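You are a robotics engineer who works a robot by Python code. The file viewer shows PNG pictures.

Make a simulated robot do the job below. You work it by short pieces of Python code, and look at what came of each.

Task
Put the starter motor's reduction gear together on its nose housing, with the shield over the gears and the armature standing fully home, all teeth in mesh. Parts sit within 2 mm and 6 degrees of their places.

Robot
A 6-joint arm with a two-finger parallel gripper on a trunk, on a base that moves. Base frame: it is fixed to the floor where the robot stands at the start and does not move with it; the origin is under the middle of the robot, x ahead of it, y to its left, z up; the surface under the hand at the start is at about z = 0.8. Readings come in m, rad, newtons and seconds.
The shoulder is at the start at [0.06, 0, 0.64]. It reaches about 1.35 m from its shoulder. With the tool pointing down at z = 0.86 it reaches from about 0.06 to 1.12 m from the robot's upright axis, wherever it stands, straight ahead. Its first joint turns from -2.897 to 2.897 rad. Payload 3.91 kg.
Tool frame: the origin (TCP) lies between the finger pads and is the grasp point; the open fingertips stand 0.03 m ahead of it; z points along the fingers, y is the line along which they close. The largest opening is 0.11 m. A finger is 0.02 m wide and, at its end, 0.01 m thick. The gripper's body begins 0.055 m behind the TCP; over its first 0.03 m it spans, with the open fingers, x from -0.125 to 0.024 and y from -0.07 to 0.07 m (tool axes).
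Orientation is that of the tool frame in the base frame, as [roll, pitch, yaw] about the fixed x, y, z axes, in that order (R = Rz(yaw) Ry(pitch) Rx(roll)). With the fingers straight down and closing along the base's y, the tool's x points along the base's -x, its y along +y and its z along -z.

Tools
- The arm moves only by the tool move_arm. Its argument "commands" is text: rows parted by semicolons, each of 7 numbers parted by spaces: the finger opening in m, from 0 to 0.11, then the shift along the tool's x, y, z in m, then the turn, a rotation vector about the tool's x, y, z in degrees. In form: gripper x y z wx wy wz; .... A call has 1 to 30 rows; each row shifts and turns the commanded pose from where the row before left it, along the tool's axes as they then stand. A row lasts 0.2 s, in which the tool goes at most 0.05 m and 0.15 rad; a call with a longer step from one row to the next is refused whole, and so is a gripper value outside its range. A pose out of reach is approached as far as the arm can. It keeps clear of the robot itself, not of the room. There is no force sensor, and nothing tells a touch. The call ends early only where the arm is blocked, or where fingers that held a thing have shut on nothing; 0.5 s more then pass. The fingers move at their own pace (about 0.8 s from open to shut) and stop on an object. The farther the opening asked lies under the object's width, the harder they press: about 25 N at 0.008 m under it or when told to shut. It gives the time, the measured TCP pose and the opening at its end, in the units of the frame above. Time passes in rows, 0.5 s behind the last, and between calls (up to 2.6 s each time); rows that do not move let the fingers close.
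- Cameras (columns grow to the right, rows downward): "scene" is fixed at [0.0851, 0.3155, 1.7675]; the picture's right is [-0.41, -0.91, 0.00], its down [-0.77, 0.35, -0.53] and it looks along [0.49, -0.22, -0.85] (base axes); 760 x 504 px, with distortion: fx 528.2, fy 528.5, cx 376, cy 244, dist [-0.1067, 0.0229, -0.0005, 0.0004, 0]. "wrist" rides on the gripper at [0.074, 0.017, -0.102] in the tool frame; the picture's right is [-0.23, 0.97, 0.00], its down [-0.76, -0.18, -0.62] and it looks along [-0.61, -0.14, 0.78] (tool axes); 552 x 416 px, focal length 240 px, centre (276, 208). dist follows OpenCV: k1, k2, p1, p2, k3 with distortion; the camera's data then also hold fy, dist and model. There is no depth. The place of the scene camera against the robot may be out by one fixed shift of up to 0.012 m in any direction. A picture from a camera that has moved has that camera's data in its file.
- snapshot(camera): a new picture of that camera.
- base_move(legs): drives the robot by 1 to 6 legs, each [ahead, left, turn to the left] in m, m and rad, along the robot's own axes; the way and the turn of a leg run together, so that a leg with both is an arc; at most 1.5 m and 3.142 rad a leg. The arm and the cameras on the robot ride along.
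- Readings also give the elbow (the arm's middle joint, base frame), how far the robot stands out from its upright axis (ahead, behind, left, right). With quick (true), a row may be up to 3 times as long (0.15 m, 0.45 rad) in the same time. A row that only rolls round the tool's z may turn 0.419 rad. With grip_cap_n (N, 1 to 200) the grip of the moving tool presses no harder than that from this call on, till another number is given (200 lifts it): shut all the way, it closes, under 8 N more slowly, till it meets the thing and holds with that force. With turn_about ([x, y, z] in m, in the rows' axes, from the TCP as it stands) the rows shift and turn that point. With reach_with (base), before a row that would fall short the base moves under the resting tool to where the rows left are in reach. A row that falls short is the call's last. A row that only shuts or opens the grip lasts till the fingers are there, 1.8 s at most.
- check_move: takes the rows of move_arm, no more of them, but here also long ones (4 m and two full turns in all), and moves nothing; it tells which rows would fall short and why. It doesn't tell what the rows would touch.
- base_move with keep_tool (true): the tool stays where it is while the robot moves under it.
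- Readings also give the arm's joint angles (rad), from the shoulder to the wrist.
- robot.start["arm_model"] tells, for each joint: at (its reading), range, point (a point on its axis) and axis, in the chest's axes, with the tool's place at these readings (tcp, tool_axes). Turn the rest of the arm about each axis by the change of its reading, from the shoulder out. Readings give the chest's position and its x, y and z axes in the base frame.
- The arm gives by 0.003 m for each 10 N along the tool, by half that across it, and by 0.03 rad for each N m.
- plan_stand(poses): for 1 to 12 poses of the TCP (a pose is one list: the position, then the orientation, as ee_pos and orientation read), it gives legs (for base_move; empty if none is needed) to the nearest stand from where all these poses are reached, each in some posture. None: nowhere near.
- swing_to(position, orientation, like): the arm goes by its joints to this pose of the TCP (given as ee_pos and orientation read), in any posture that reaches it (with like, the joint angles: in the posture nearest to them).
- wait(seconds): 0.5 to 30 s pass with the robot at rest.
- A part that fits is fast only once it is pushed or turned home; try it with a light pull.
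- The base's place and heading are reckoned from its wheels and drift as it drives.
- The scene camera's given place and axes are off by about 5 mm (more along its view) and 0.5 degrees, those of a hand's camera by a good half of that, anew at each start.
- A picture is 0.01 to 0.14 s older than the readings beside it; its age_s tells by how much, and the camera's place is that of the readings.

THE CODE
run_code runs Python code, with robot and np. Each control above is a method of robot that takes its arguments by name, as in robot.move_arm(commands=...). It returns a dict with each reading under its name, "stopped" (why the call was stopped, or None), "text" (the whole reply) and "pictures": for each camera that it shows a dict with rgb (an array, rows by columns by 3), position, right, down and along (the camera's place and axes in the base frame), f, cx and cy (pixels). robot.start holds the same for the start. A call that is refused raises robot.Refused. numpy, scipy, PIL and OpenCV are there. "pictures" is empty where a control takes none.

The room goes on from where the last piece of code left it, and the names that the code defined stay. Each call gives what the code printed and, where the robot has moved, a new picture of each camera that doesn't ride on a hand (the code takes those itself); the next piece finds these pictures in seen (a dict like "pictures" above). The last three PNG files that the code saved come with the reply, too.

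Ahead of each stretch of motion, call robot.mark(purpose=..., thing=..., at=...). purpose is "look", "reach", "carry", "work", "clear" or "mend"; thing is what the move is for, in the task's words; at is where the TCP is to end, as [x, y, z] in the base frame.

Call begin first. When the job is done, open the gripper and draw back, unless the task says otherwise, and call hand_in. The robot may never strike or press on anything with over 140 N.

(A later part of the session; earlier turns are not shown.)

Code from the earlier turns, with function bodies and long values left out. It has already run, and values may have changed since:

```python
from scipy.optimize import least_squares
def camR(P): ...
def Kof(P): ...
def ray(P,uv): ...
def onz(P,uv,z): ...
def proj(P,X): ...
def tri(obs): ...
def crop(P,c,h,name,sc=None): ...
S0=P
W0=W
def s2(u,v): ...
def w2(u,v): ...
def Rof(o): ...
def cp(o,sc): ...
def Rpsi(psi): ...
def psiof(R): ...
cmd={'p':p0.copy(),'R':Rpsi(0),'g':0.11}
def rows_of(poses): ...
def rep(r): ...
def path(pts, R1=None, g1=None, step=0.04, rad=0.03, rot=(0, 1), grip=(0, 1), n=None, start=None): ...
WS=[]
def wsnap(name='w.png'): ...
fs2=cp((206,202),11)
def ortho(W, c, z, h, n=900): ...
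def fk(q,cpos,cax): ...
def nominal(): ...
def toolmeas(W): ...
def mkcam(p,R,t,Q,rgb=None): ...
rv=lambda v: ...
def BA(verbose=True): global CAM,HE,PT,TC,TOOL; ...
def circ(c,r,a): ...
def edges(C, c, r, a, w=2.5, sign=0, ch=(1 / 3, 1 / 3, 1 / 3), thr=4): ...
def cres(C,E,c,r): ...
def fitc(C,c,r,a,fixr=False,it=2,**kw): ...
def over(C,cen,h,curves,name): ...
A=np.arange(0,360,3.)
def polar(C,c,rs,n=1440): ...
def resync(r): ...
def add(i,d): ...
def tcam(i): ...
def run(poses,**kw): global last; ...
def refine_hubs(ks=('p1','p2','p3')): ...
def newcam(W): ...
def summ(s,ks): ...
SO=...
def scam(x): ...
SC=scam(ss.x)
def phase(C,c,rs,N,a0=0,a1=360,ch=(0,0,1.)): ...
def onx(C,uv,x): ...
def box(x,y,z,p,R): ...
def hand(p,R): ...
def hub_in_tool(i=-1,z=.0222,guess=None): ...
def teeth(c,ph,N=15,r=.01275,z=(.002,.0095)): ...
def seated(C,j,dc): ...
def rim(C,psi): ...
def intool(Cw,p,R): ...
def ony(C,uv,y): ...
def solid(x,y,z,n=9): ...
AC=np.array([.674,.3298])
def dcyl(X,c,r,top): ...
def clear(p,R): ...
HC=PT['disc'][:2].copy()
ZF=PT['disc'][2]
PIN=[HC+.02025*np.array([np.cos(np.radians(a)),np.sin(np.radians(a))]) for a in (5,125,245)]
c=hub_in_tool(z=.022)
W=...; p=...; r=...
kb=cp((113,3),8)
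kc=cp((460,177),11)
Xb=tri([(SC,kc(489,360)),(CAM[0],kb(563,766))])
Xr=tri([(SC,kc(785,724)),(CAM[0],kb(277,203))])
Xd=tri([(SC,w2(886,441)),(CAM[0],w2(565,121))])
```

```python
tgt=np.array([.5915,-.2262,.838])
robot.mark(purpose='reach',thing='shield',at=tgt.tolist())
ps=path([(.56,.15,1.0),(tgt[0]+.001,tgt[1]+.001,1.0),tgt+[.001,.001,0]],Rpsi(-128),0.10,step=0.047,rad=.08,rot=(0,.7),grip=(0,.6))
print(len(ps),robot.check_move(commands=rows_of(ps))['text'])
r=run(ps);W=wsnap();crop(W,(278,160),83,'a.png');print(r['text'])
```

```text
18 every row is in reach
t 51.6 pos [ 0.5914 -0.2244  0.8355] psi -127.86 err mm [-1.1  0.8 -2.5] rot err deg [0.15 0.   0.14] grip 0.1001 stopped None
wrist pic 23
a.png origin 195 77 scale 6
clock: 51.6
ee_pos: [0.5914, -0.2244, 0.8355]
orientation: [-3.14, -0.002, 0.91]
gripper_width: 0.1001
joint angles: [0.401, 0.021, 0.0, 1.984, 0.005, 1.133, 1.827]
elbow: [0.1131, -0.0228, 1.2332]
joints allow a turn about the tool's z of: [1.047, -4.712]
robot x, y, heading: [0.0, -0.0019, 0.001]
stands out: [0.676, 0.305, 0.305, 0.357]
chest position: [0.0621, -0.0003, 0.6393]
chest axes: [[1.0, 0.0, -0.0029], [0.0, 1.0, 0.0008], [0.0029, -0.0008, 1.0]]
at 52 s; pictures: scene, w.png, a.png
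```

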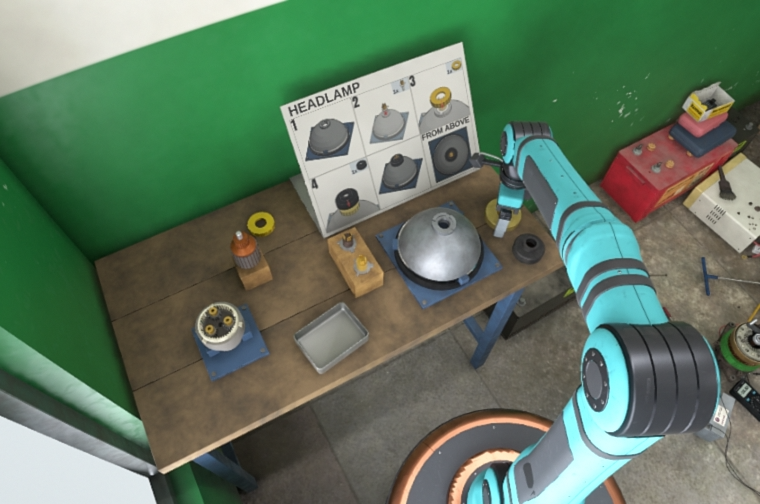

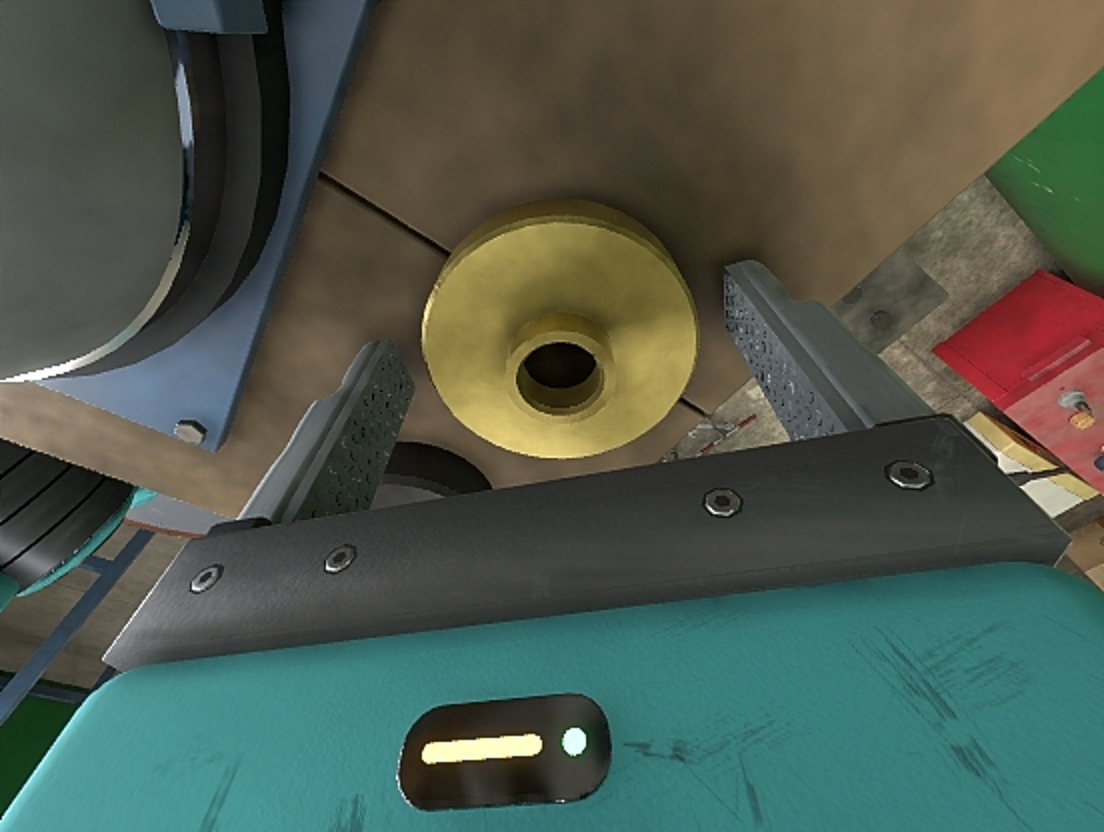

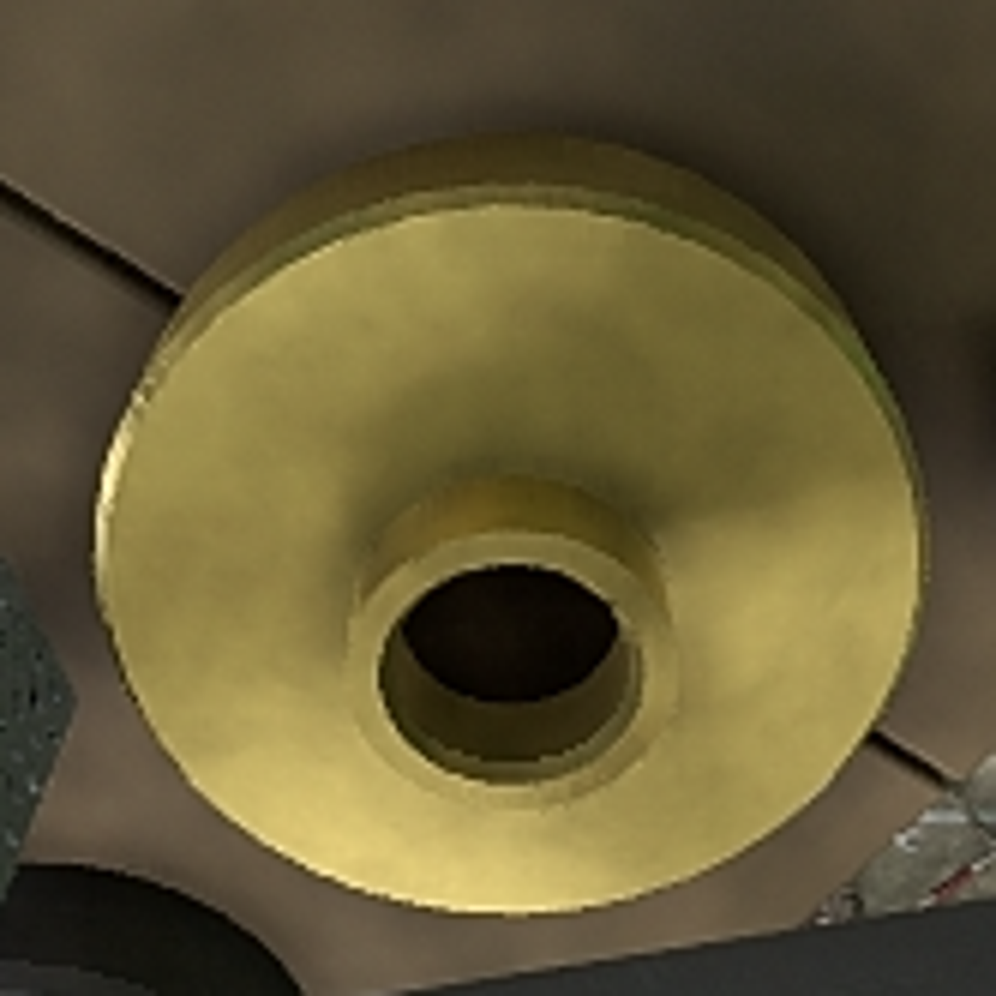

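```python
S23=dict(SC,rgb=seen['scene']['rgb'])
k=cp((195,77),6);C=tcam(23);print(toolmeas(WS[23])[0])
for z in (.014,.016,.018):
    print('edge',fitc(C,onz(C,k(512,610),z),.0397,np.arange(85,275,2.),sign=-1,w=3,it=4,ch=(.5,.5,0)),'top face',fitc(C,onz(C,k(512,610),z-.001),.0385,np.arange(-50,80,2.),sign=-1,w=2,it=4,ch=(.5,.5,0)))
for z in (.035,.037): print('bottom',fitc(C,(0,0,z),.0397,np.arange(-40,70,2.),sign=-1,w=3,it=4,ch=(.5,.5,0),fixr=True,thr=2))
for z in (.004,.006,.008): print('boss top',fitc(C,onz(C,k(511,677),z),.0148,np.arange(-70,90,4.),sign=-1,w=2,it=3,ch=(.5,.5,0)),fitc(C,onz(C,k(511,677),z),.012,np.arange(100,280,4.),sign=1,w=2,it=3,ch=(.5,.5,0)))
```

```text
[ 0.5912 -0.2251  0.8355]
edge (array([-0.0007,  0.001 ,  0.014 ]), np.float64(0.03804), 95, np.float64(0.083)) top face (array([0.0012, 0.0013, 0.013 ]), np.float64(0.03851), 63, np.float64(0.046))
edge (array([-0.002 ,  0.0008,  0.016 ]), np.float64(0.0387), 95, np.float64(0.087)) top face (array([0.   , 0.001, 0.015]), np.float64(0.03918), 63, np.float64(0.047))
edge (array([-0.0032,  0.0005,  0.018 ]), np.float64(0.03935), 95, np.float64(0.089)) top face (array([-0.0019,  0.0007,  0.017 ]), np.float64(0.0388), 61, np.float64(0.047))
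bottom (array([-0.0024,  0.0014,  0.035 ]), np.float64(0.0397), 54, np.float64(0.201))
bottom (array([-0.003 ,  0.0015,  0.037 ]), np.float64(0.0397), 52, np.float64(0.125))
boss top (array([0.0002, 0.0009, 0.004 ]), np.float64(0.01459), 39, np.float64(0.113)) (array([-0.0005,  0.001 ,  0.004 ]), np.float64(0.01178), 45, np.float64(0.06))
boss top (array([-0.0012,  0.0006,  0.006 ]), np.float64(0.01487), 39, np.float64(0.116)) (array([-0.0019,  0.0007,  0.006 ]), np.float64(0.01202), 45, np.float64(0.048))
boss top (array([-0.0025,  0.0004,  0.008 ]), np.float64(0.01516), 39, np.float64(0.108)) (array([-0.0032,  0.0005,  0.008 ]), np.float64(0.01223), 45, np.float64(0.058))
at 52 s; pictures: none, as the robot has not moved
```

```python
p=cmd['p']+cmd['R']@[-.0016,.0006,0]
r=run([(p,cmd['R'],.094),(p,cmd['R'],.088),(p,cmd['R'],.066)]);W=wsnap(None)
if .075<r['gripper_width']<.083:
    robot.mark(purpose='carry',thing='shield',at=[*HC.tolist(),.929])
    q=HC+[.001,-.001]
    ps=path([(p[0],p[1],1.005),(*q,.995),(*q,.944)],Rpsi(-98),step=0.045,rad=.06,rot=(.2,.85));print(len(ps))
    r=run(ps)
W=wsnap(); crop(W,(278,150),83,'a.png')
```

```text
t 52.5 pos [ 0.5909 -0.2256  0.8344] psi -127.86 err mm [-1.1  1.2 -3.6] rot err deg [0.31 0.02 0.14] grip 0.0806 stopped None
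wrist pic 24
21
t 58.0 pos [0.546  0.4179 0.9405] psi -98.07 err mm [-1.  -0.8 -3.5] rot err deg [-0.   -0.03 -0.07] grip 0.0806 stopped None
wrist pic 25
a.png origin 195 67 scale 6
at 58 s; pictures: scene, w.png, a.png
```

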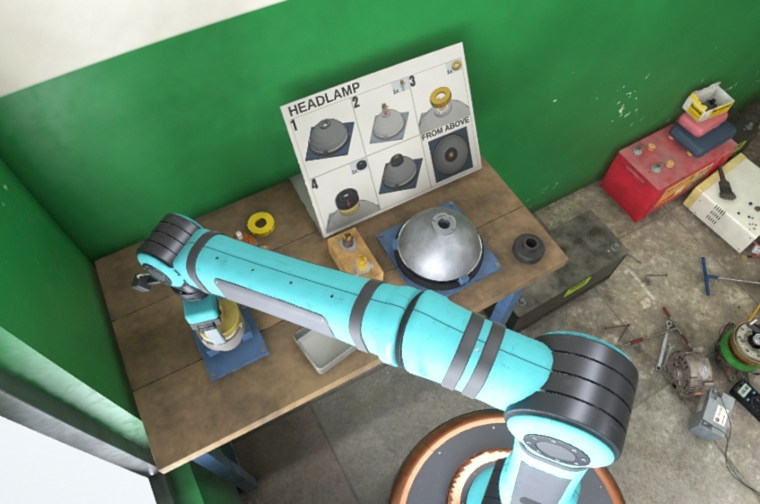

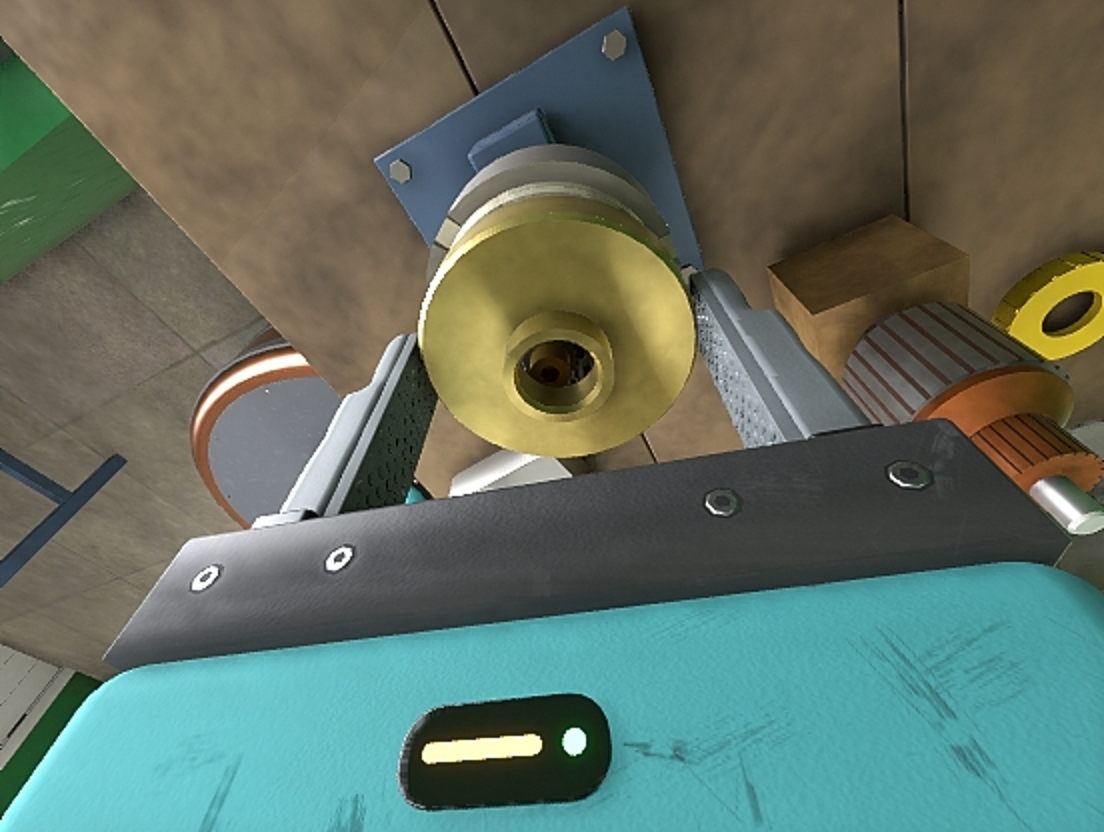

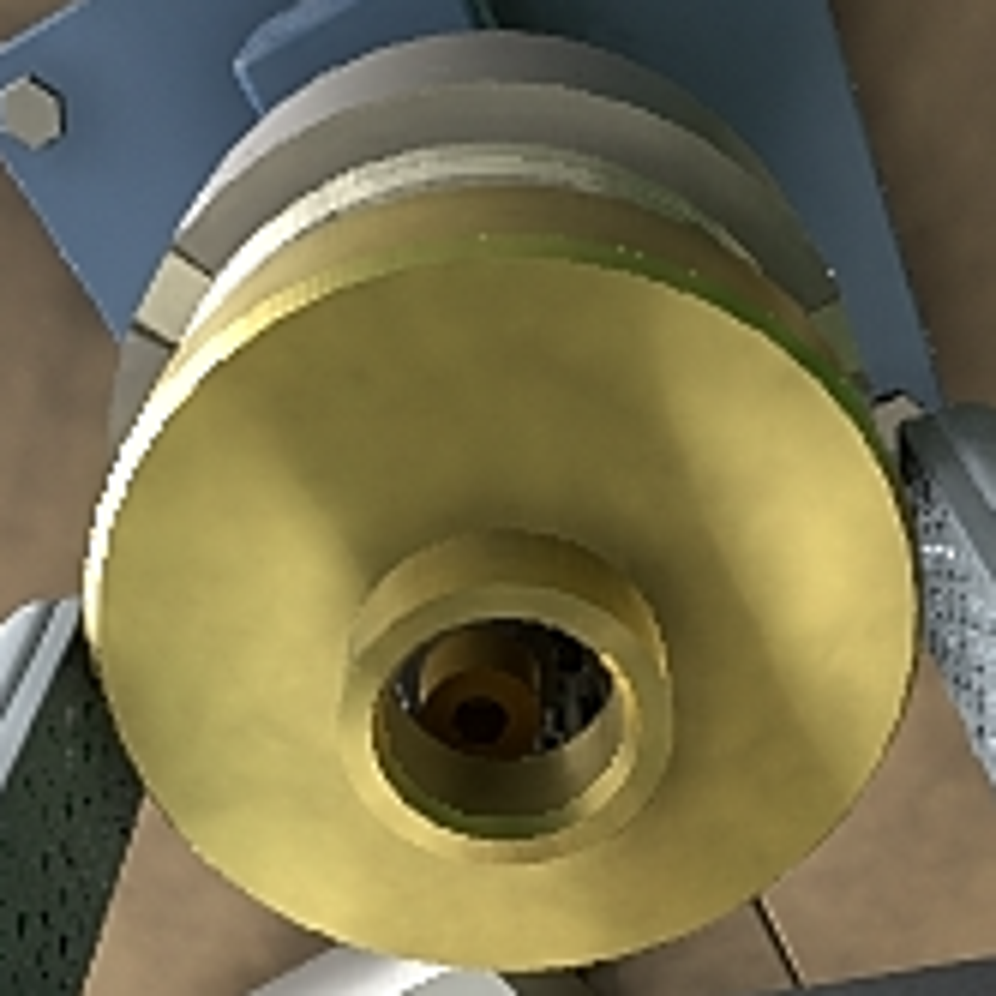

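```python
def shield_fit(C,c0,sg=1,a0=0):
    # sg=+1: tool frame (z down); joint fit of top face, chamfer edge, boss top
    c=np.array(c0,float);x=np.r_[c,.0394,.0118,.0100]
    def cs(x): return [((x[0],x[1],x[2]),x[3],a0+np.arange(-45,60,2.),0,1.3),((x[0],x[1],x[2]+sg*(.0405-x[3])),.0405,a0+np.arange(-45,60,2.),0,1.3),
        ((x[0],x[1],x[2]+sg*(.0405-x[3])),.0405,a0+np.r_[np.arange(100,265,2.)],-1,2.5),((x[0],x[1],x[2]-sg*x[5]),x[4],a0+np.arange(110,260,4.),1,1.5),((x[0],x[1],x[2]-sg*x[5]),.015,a0+np.arange(-60,70,4.),0,1.5)]
    for it in range(3):
        E=[edges(C,c_,r_,a_,sign=s_,w=w_,ch=(.5,.5,0),thr=3) for c_,r_,a_,s_,w_ in cs(x)]
        s=least_squares(lambda x:np.concatenate([cres(C,e,m[0],m[1]) for e,m in zip(E,cs(x)) if len(e)])*1e3,x,x_scale=1e-3,loss='soft_l1',f_scale=.1);x=s.x
    print('shield',x*1e3,[len(e) for e in E],np.median(np.abs(s.fun))); return x,[circ(m[0],m[1],A) for m in cs(x)]
x,_=shield_fit(tcam(23),(-.002,.0007,.0172))
for i in (24,25): x,cv_=shield_fit(tcam(i),(-.0005,0,.0165))
over(tcam(25),(278,160),83,cv_,'a.png')
C,p,R=newcam(WS[25])
def rim2(C,psi,h=55):
    a=np.arange(psi+172-h,psi+172+h,1.5); a=a[np.abs((a-5+60)%120-60)>10]
    return fitc(C,(*HC,ZF+.008),.043,a,sign=0,w=1.8,thr=3,it=3,fixr=True)
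f_=rim2(C,psiof(R),80);print(f_,p)
print(onz(C,w2(400,171),PT['scrC'][2])-PT['scrC'],onz(C,w2(613,45),PT['scrA'][2])-PT['scrA'],onz(C,cp((195,67),6)(480,716),ZF+.022)[:2]-PIN[2])
b=p+R@[x[0],x[1],.036];print(b,'need',(f_[0]-b)*1e3)
```

```text
shield [-2.3326  0.5538 17.2029 39.1445 12.7575  9.4217] [53, 52, 83, 38, 31] 0.09957953352247861
shield [-1.3844  0.1557 18.1353 40.5214 12.7683 10.7738] [51, 51, 83, 38, 31] 0.1262338211224963
shield [-1.3545  0.1654 18.1979 40.512  12.7416 10.8671] [37, 40, 81, 35, 31] 0.1780543565042189
a.png origin 195 77 scale 6
(array([0.5457, 0.4198, 0.8921]), np.float64(0.043), 74, np.float64(0.061)) [0.5457 0.4185 0.9416]
[-0.0005 -0.      0.    ] [-0.0012 -0.      0.    ] [-0.0001  0.0005]
[0.5457 0.4171 0.9056] need [ -0.0401   2.6796 -13.5512]
at 58 s; pictures: a.png
```

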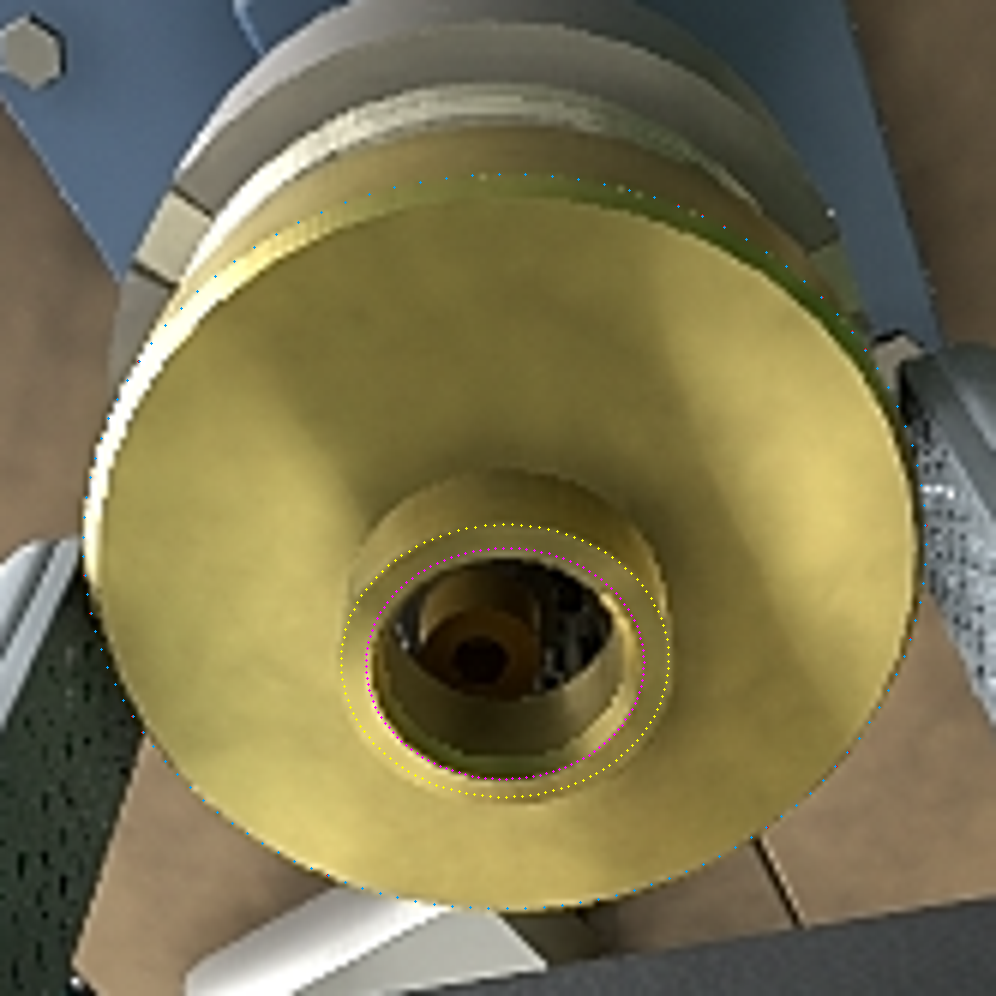

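```python
C23,p23,R23=newcam(WS[23])
for z in (.817,.819,.821):
    a=fitc(CAM[0],onz(CAM[0],kb(577,745),z),.039,np.arange(-140,10,2.),sign=-1,w=3,it=3,ch=(.5,.5,0))
    c0=onz(C23,k(512,610),z);r0=.0388*(C23['position'][2]-z)/(C23['position'][2]-.819)
    E=np.array([k(520,204),k(400,213),k(300,252),k(200,333),k(135,420),k(700,238),k(800,310),k(880,410),k(918,550),k(520,913),k(300,862),k(750,845)])
    s_=least_squares(lambda x:cres(C23,E,(x[0],x[1],z),x[2])*1e3,[*c0[:2],r0])
    b_=fitc(C23,(*s_.x[:2],z),s_.x[2],np.r_[np.arange(-30,95,2.),np.arange(180,270,2.)],sign=-1,w=1.2,it=2,ch=(.5,.5,0))
    print(z,a,b_,R23.T@(b_[0]-p23))
print(tri([(CAM[0],kb(563,766)),(C23,k(511,677))]))
crop(WS[23],(280,115),25,'a.png');crop(WS[25],(280,100),25,'b.png');crop(seen['scene'],(220,325),31,'c.png')
```

```text
0.817 (array([ 0.592 , -0.2281,  0.817 ]), np.float64(0.03967), 75, np.float64(0.173)) (array([ 0.5895, -0.2279,  0.817 ]), np.float64(0.03963), 108, np.float64(0.086)) [-0.0032  0.0004  0.0184]
0.819 (array([ 0.5916, -0.2272,  0.819 ]), np.float64(0.0395), 75, np.float64(0.175)) (array([ 0.5905, -0.227 ,  0.819 ]), np.float64(0.03897), 108, np.float64(0.084)) [-0.002   0.0007  0.0164]
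0.821 (array([ 0.5913, -0.2264,  0.821 ]), np.float64(0.03932), 75, np.float64(0.178)) (array([ 0.5915, -0.2262,  0.821 ]), np.float64(0.03831), 108, np.float64(0.083)) [-0.0007  0.0009  0.0144]
(array([ 0.591 , -0.2269,  0.8296]), [array([ 0.13, -0.05]), array([0.33, 0.3 ])])
a.png origin 255 90 scale 20
b.png origin 255 75 scale 20
c.png origin 189 294 scale 16
at 58 s; pictures: a.png, b.png, c.png
```

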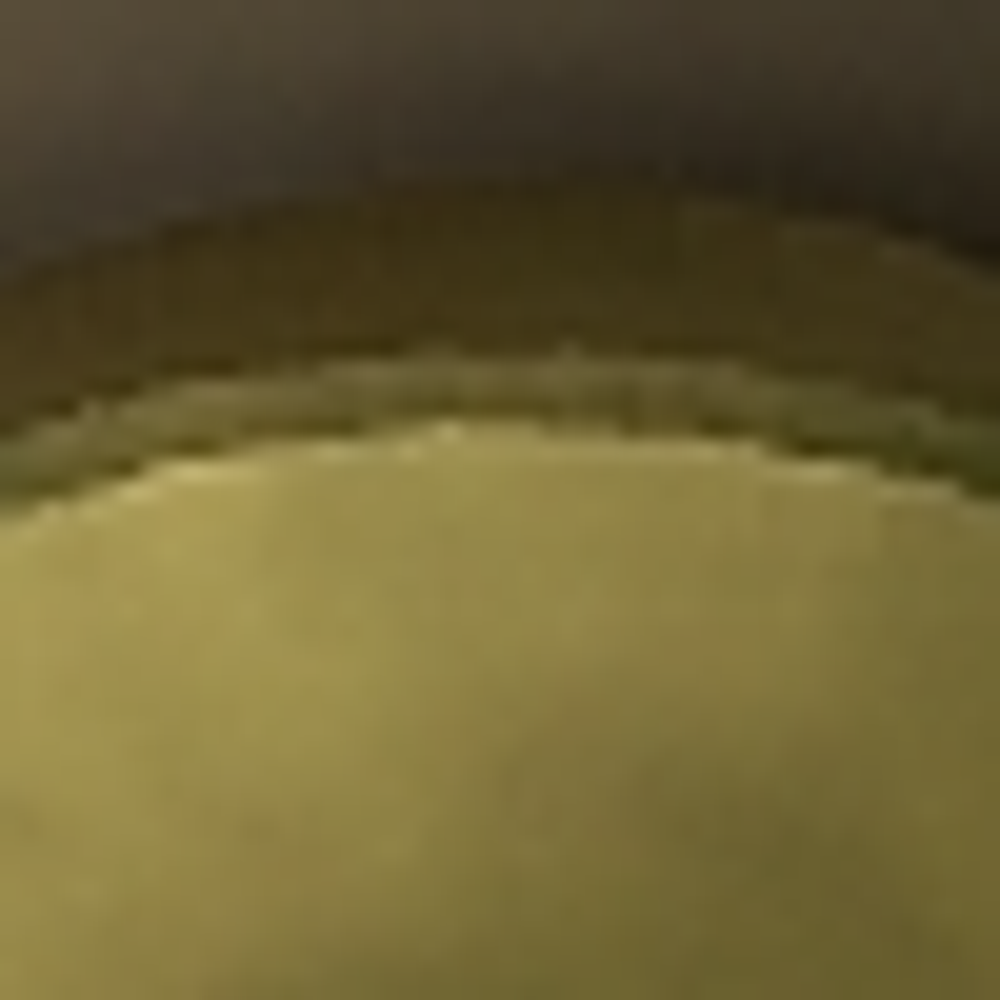

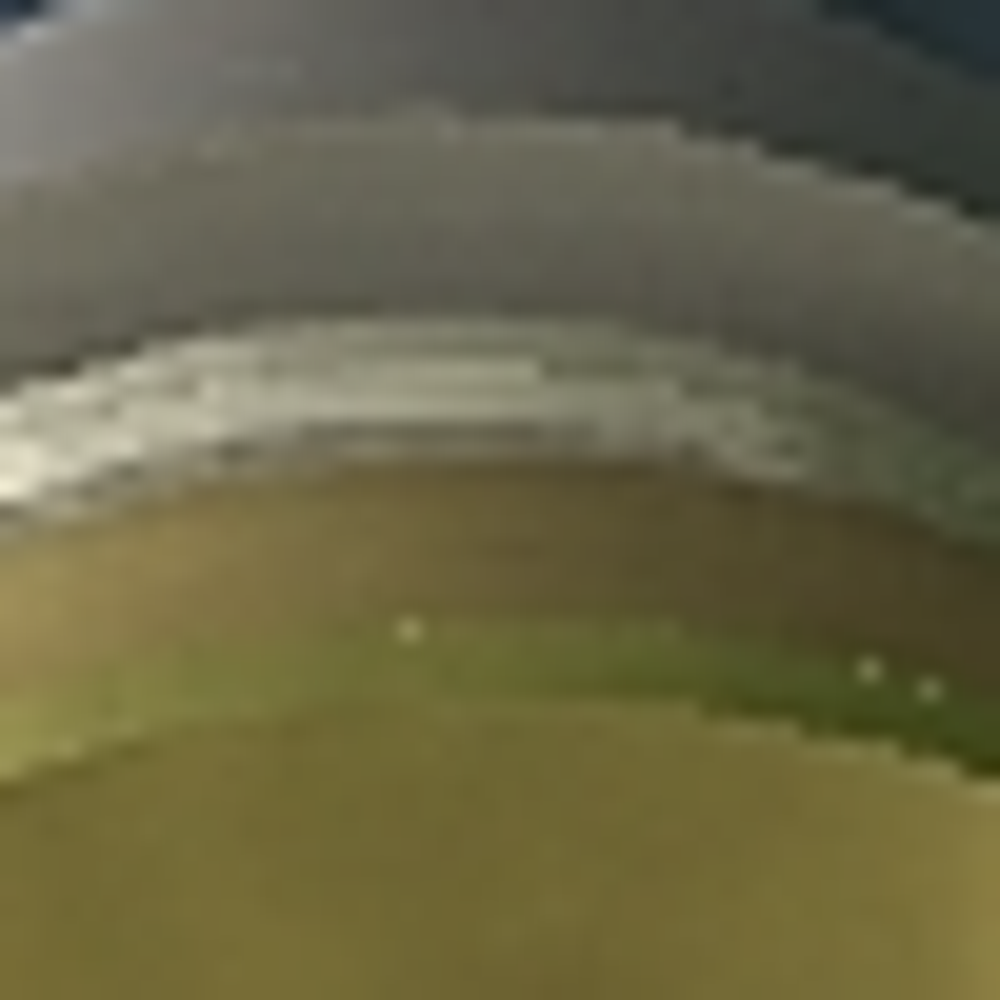

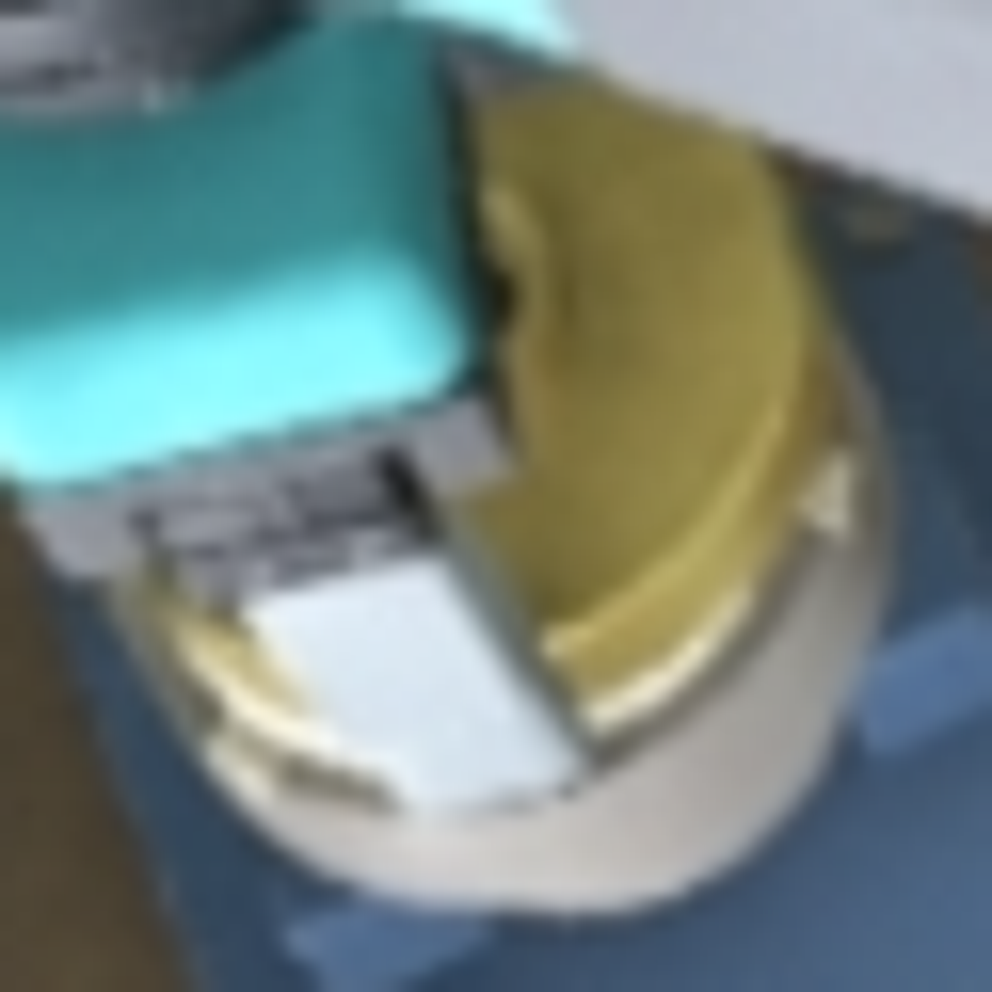

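```python
p=cmd['p']+[0,.0025,0]
r=run(path([p-[0,0,.003],p-[0,0,.0152]],step=0.004,rad=.0015))
W=wsnap(None); crop(W,(278,150),83,'a.png')
C,p,R=newcam(W);f_=rim2(C,psiof(R),80);print(f_,p)
def face(C,z=.0164):
    return fitc(C,(-.0012,0,z),.039,np.r_[np.arange(-50,75,2.),np.arange(135,225,2.)],sign=0,w=1.3,it=2,ch=(.5,.5,0))
for i in (24,25,26): print(face(tcam(i)))
b=p+R@[-.0012,.0001,.036];print(b,'need',(f_[0]-b)*1e3)
```

```text
t 59.5 pos [0.5465 0.4217 0.9281] psi -98.07 err mm [-0.5  0.5 -0.7] rot err deg [ 0.    0.03 -0.07] grip 0.0806 stopped None
wrist pic 26
a.png origin 195 67 scale 6
(array([0.5461, 0.4197, 0.8921]), np.float64(0.043), 68, np.float64(0.052)) [0.5464 0.4218 0.928 ]
(array([-0.0013,  0.0002,  0.0164]), np.float64(0.03918), 108, np.float64(0.081))
(array([-0.0014,  0.0003,  0.0164]), np.float64(0.03913), 104, np.float64(0.112))
(array([-0.0014,  0.0003,  0.0164]), np.float64(0.03914), 105, np.float64(0.106))
[0.5464 0.4207 0.892 ] need [-0.2977 -0.9897  0.0322]
at 59 s; pictures: scene, a.png
```

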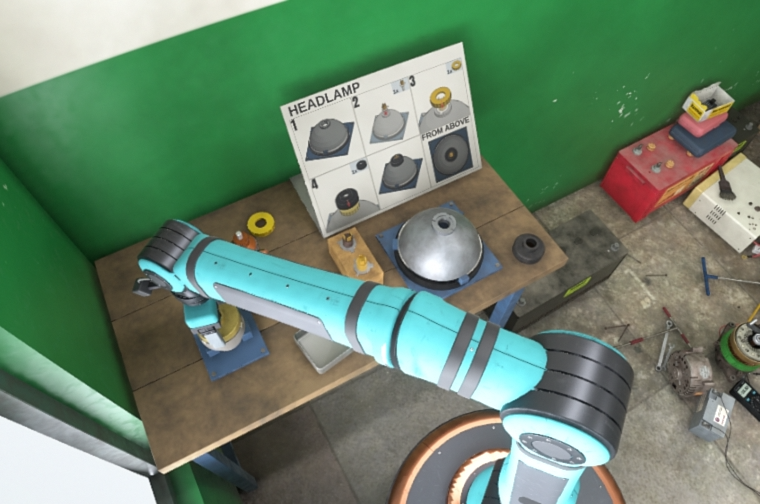

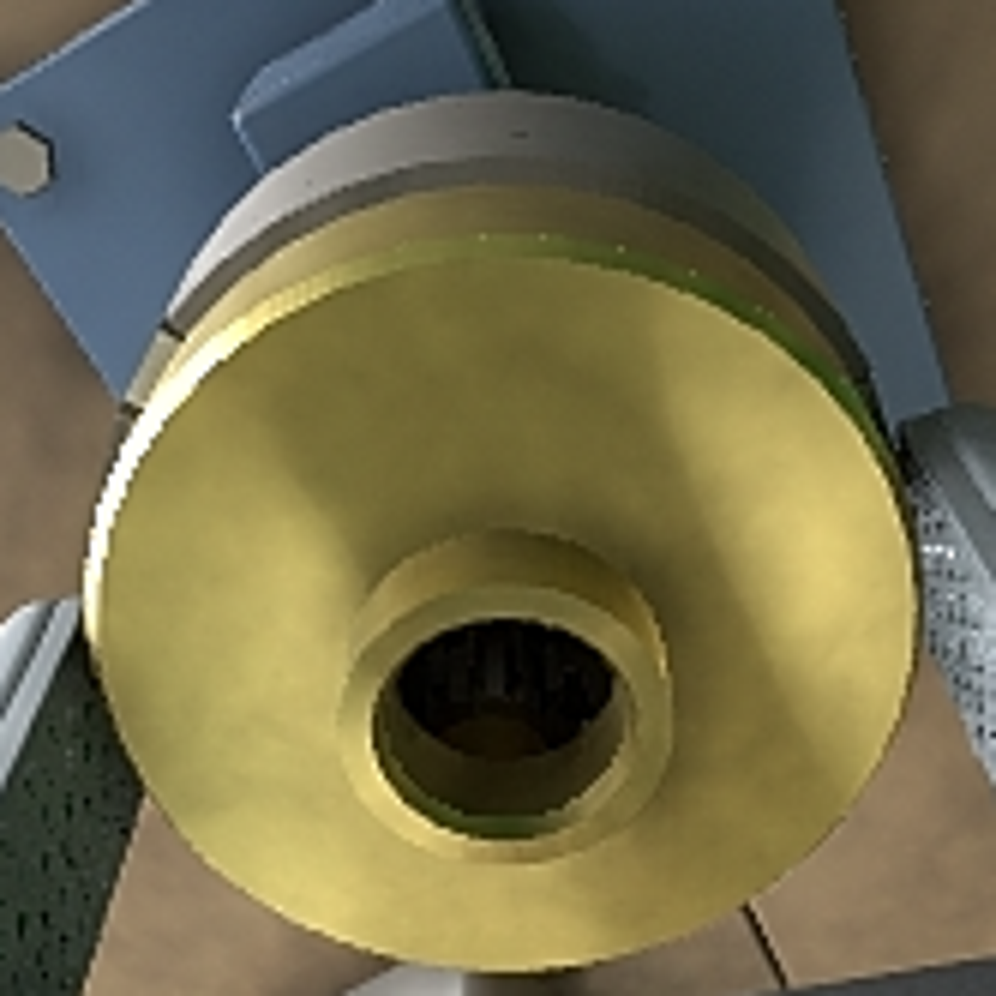

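```python
robot.mark(purpose='work',thing='shield',at=[*HC.tolist(),.927])
r=run(path([cmd['p']+[-.0002,-.0006,-.003]],step=0.002))
W=wsnap(None); crop(W,(278,150),83,'a.png')
C,p,R=newcam(W);f_=rim2(C,psiof(R),80);print(f_,p);print(face(tcam(-1)))
b=p+R@[-.0012,.0001,.036];print(b,'need',(f_[0]-b)*1e3)
crop(robot.snapshot(camera='scene')['pictures']['scene'],(220,325),31,'c.png')
```

```text
t 59.9 pos [0.5458 0.4221 0.928 ] psi -98.30 err mm [-1.   1.5  2.2] rot err deg [ 0.18  0.07 -0.3 ] grip 0.0806 stopped None
wrist pic 27
a.png origin 195 67 scale 6
(array([0.5456, 0.4207, 0.8921]), np.float64(0.043), 70, np.float64(0.061)) [0.5455 0.4225 0.928 ]
(array([-0.0014,  0.0003,  0.0164]), np.float64(0.03913), 104, np.float64(0.109))
[0.5453 0.4214 0.892 ] need [ 0.2255 -0.6613  0.0742]
c.png origin 189 294 scale 16
at 60 s; pictures: scene, a.png, c.png
```

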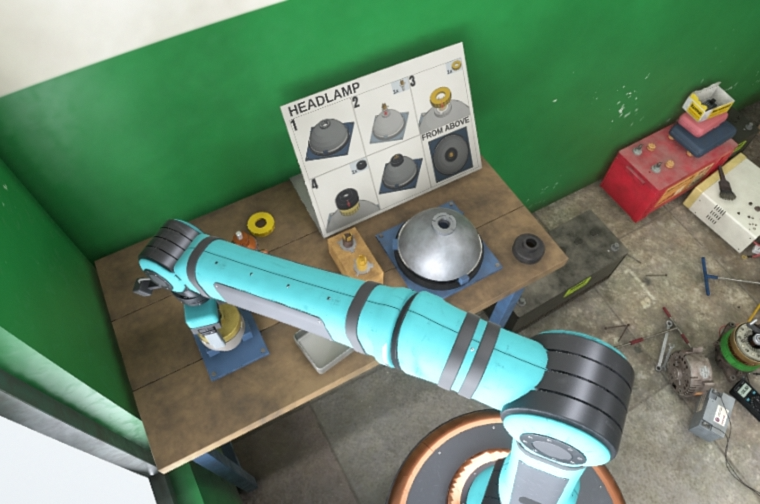

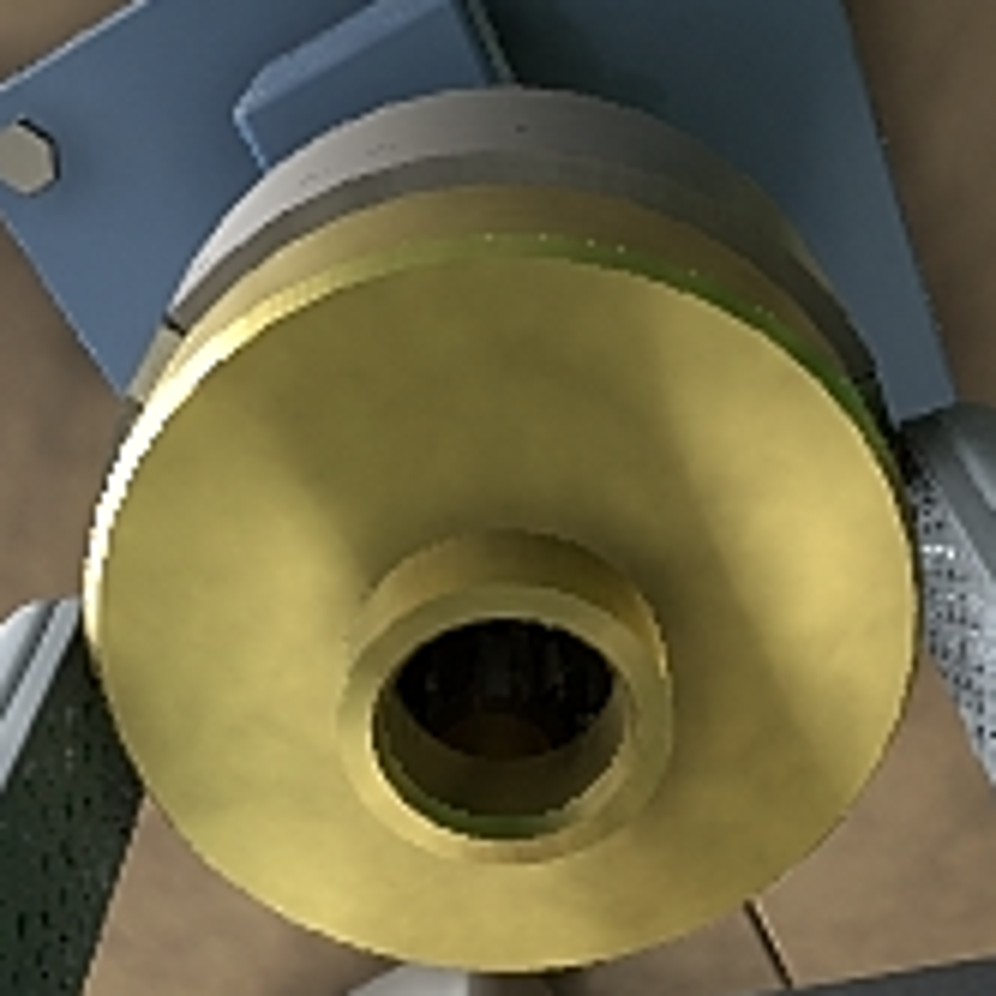

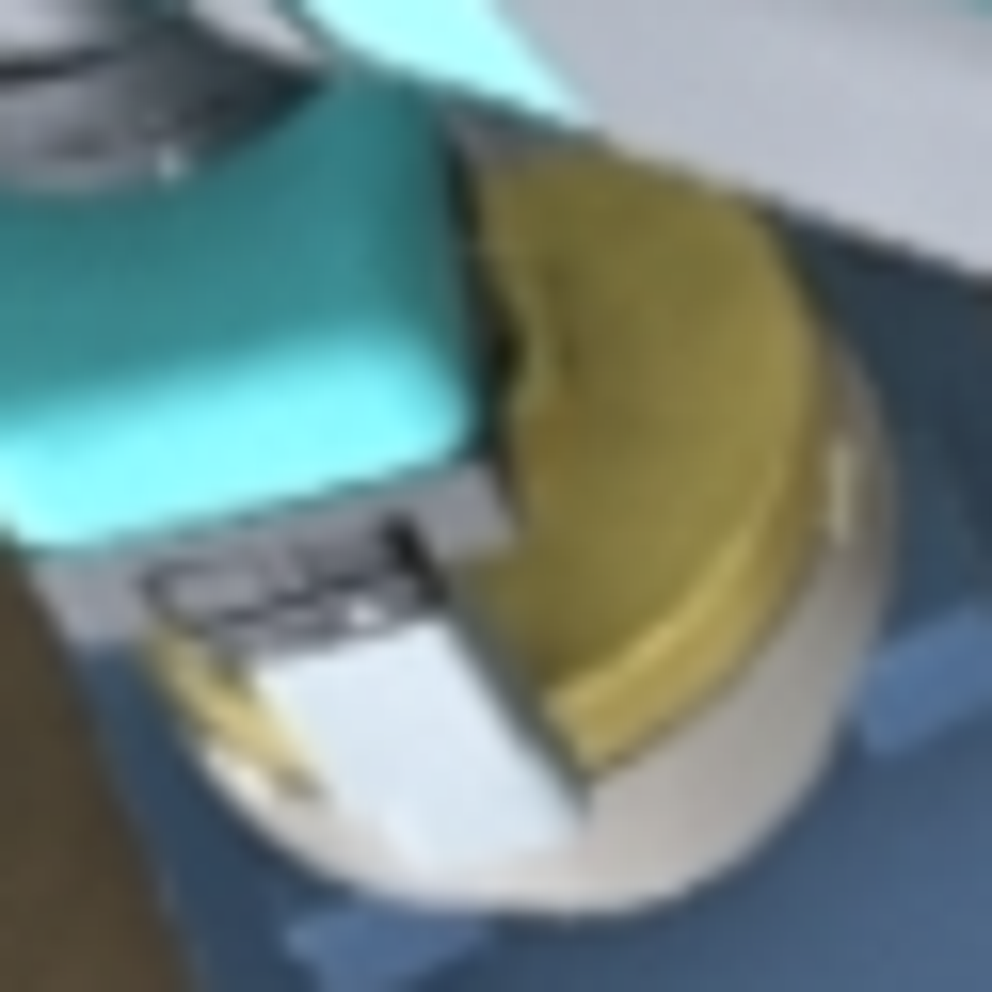

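```python
for i in (20,22):
    C,_,_=newcam(WS[i]); print(fitc(C,(*AC,.868),.027,np.arange(95,200,2.),sign=0,w=3,it=3,ch=(1,0,-1),fixr=True))
C,_,_=newcam(WS[25]);print(tri([(C,w2(1088,521)),(CAM[1],cp((203,133),8)(324,792)),(SC,fs2(358,342))]))
p=cmd['p'].copy();R=cmd['R']
robot.mark(purpose='clear',thing='shield',at=(p+[0,0,.04]).tolist())
r=run([(p+[0,0,.003],R,.080),(p+[0,0,.004],R,.094),(p+[0,0,.005],R,.094),(p+[0,0,.02],R,.094),(p+[0,0,.04],R,.094)])
W=wsnap(None);crop(W,(278,130),83,'a.png')
C,p,R=newcam(W);f_=rim2(C,psiof(R),80);print(f_,p)
for z in (.910,.912):print(fitc(C,(*HC,z),.039,np.r_[np.arange(20,135,2.),np.arange(215,305,2.)],sign=-1,w=1.8,it=3,ch=(.5,.5,0)))
```

```text
(array([0.6749, 0.3291, 0.868 ]), np.float64(0.027), 50, np.float64(0.088))
(array([0.6752, 0.3288, 0.868 ]), np.float64(0.027), 51, np.float64(0.094))
(array([0.6742, 0.3299, 0.9565]), [array([-0.15,  1.42]), array([ 0.31, -0.59]), array([-0.  , -0.02])])
t 62.1 pos [0.5437 0.4203 0.9662] psi -97.72 err mm [-3.1 -0.3  0.4] rot err deg [0.21 0.24 0.28] grip 0.0943 stopped None
wrist pic 28
a.png origin 195 47 scale 6
(array([0.5446, 0.42  , 0.8921]), np.float64(0.043), 75, np.float64(0.107)) [0.5436 0.421  0.9658]
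(array([0.5445, 0.4188, 0.91  ]), np.float64(0.03942), 101, np.float64(0.256))
(array([0.5448, 0.4197, 0.912 ]), np.float64(0.03891), 101, np.float64(0.272))
at 62 s; pictures: scene, a.png
```

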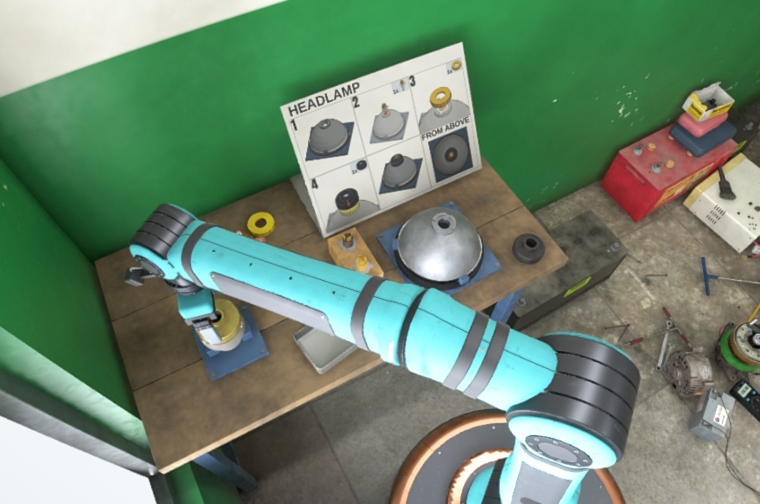

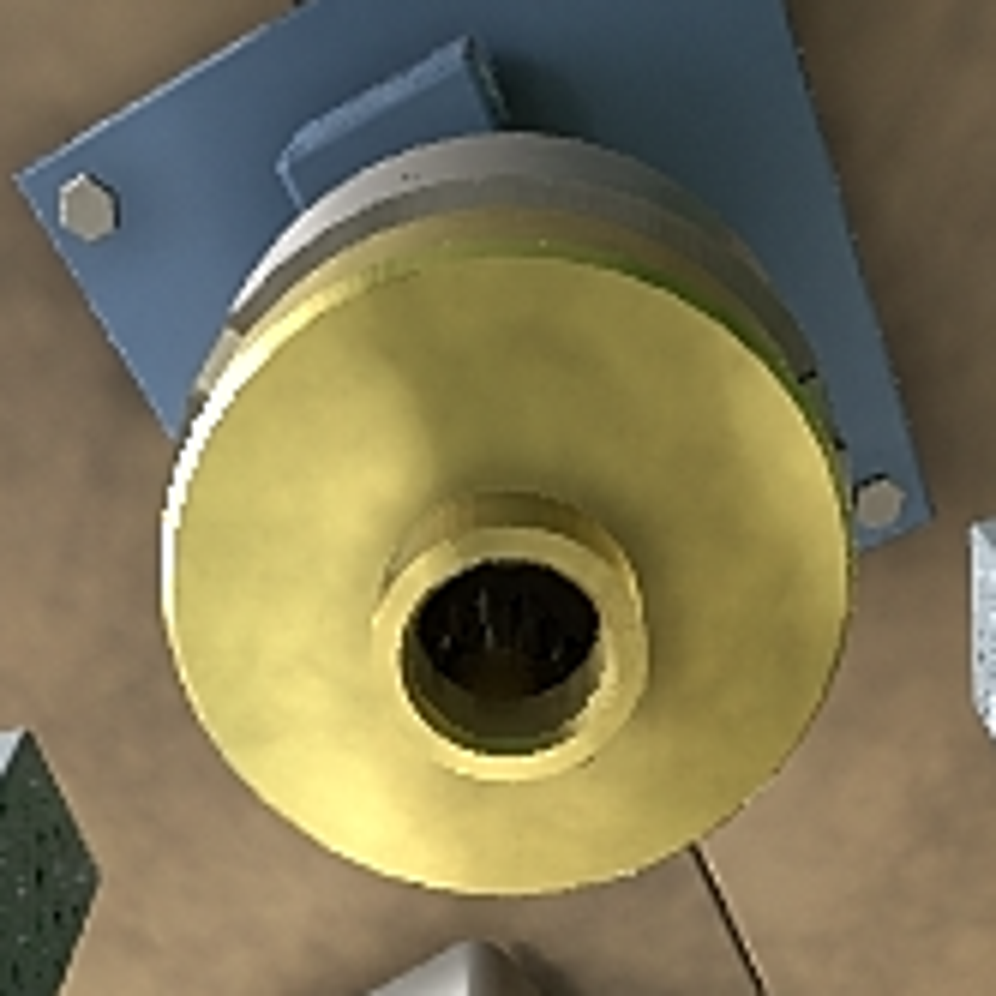

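```python
tgt=np.array([.6744,.3295,.912]);p=cmd['p'].copy()
robot.mark(purpose='reach',thing='armature',at=tgt.tolist())
r=run(path([(p[0]+.02,p[1]-.015,1.008),(tgt[0]+.0012,tgt[1],1.015),tgt+[.0012,0,0]],Rpsi(-98),0.074,step=0.032,rad=.03,grip=(.1,.7)))
W=wsnap();crop(W,(278,185),71,'a.png')
```

```text
t 65.4 pos [0.6738 0.332  0.9097] psi -98.01 err mm [-1.8  2.5 -2.3] rot err deg [-0.05  0.04 -0.01] grip 0.0749 stopped None
wrist pic 29
a.png origin 207 114 scale 7
at 65 s; pictures: scene, w.png, a.png
```

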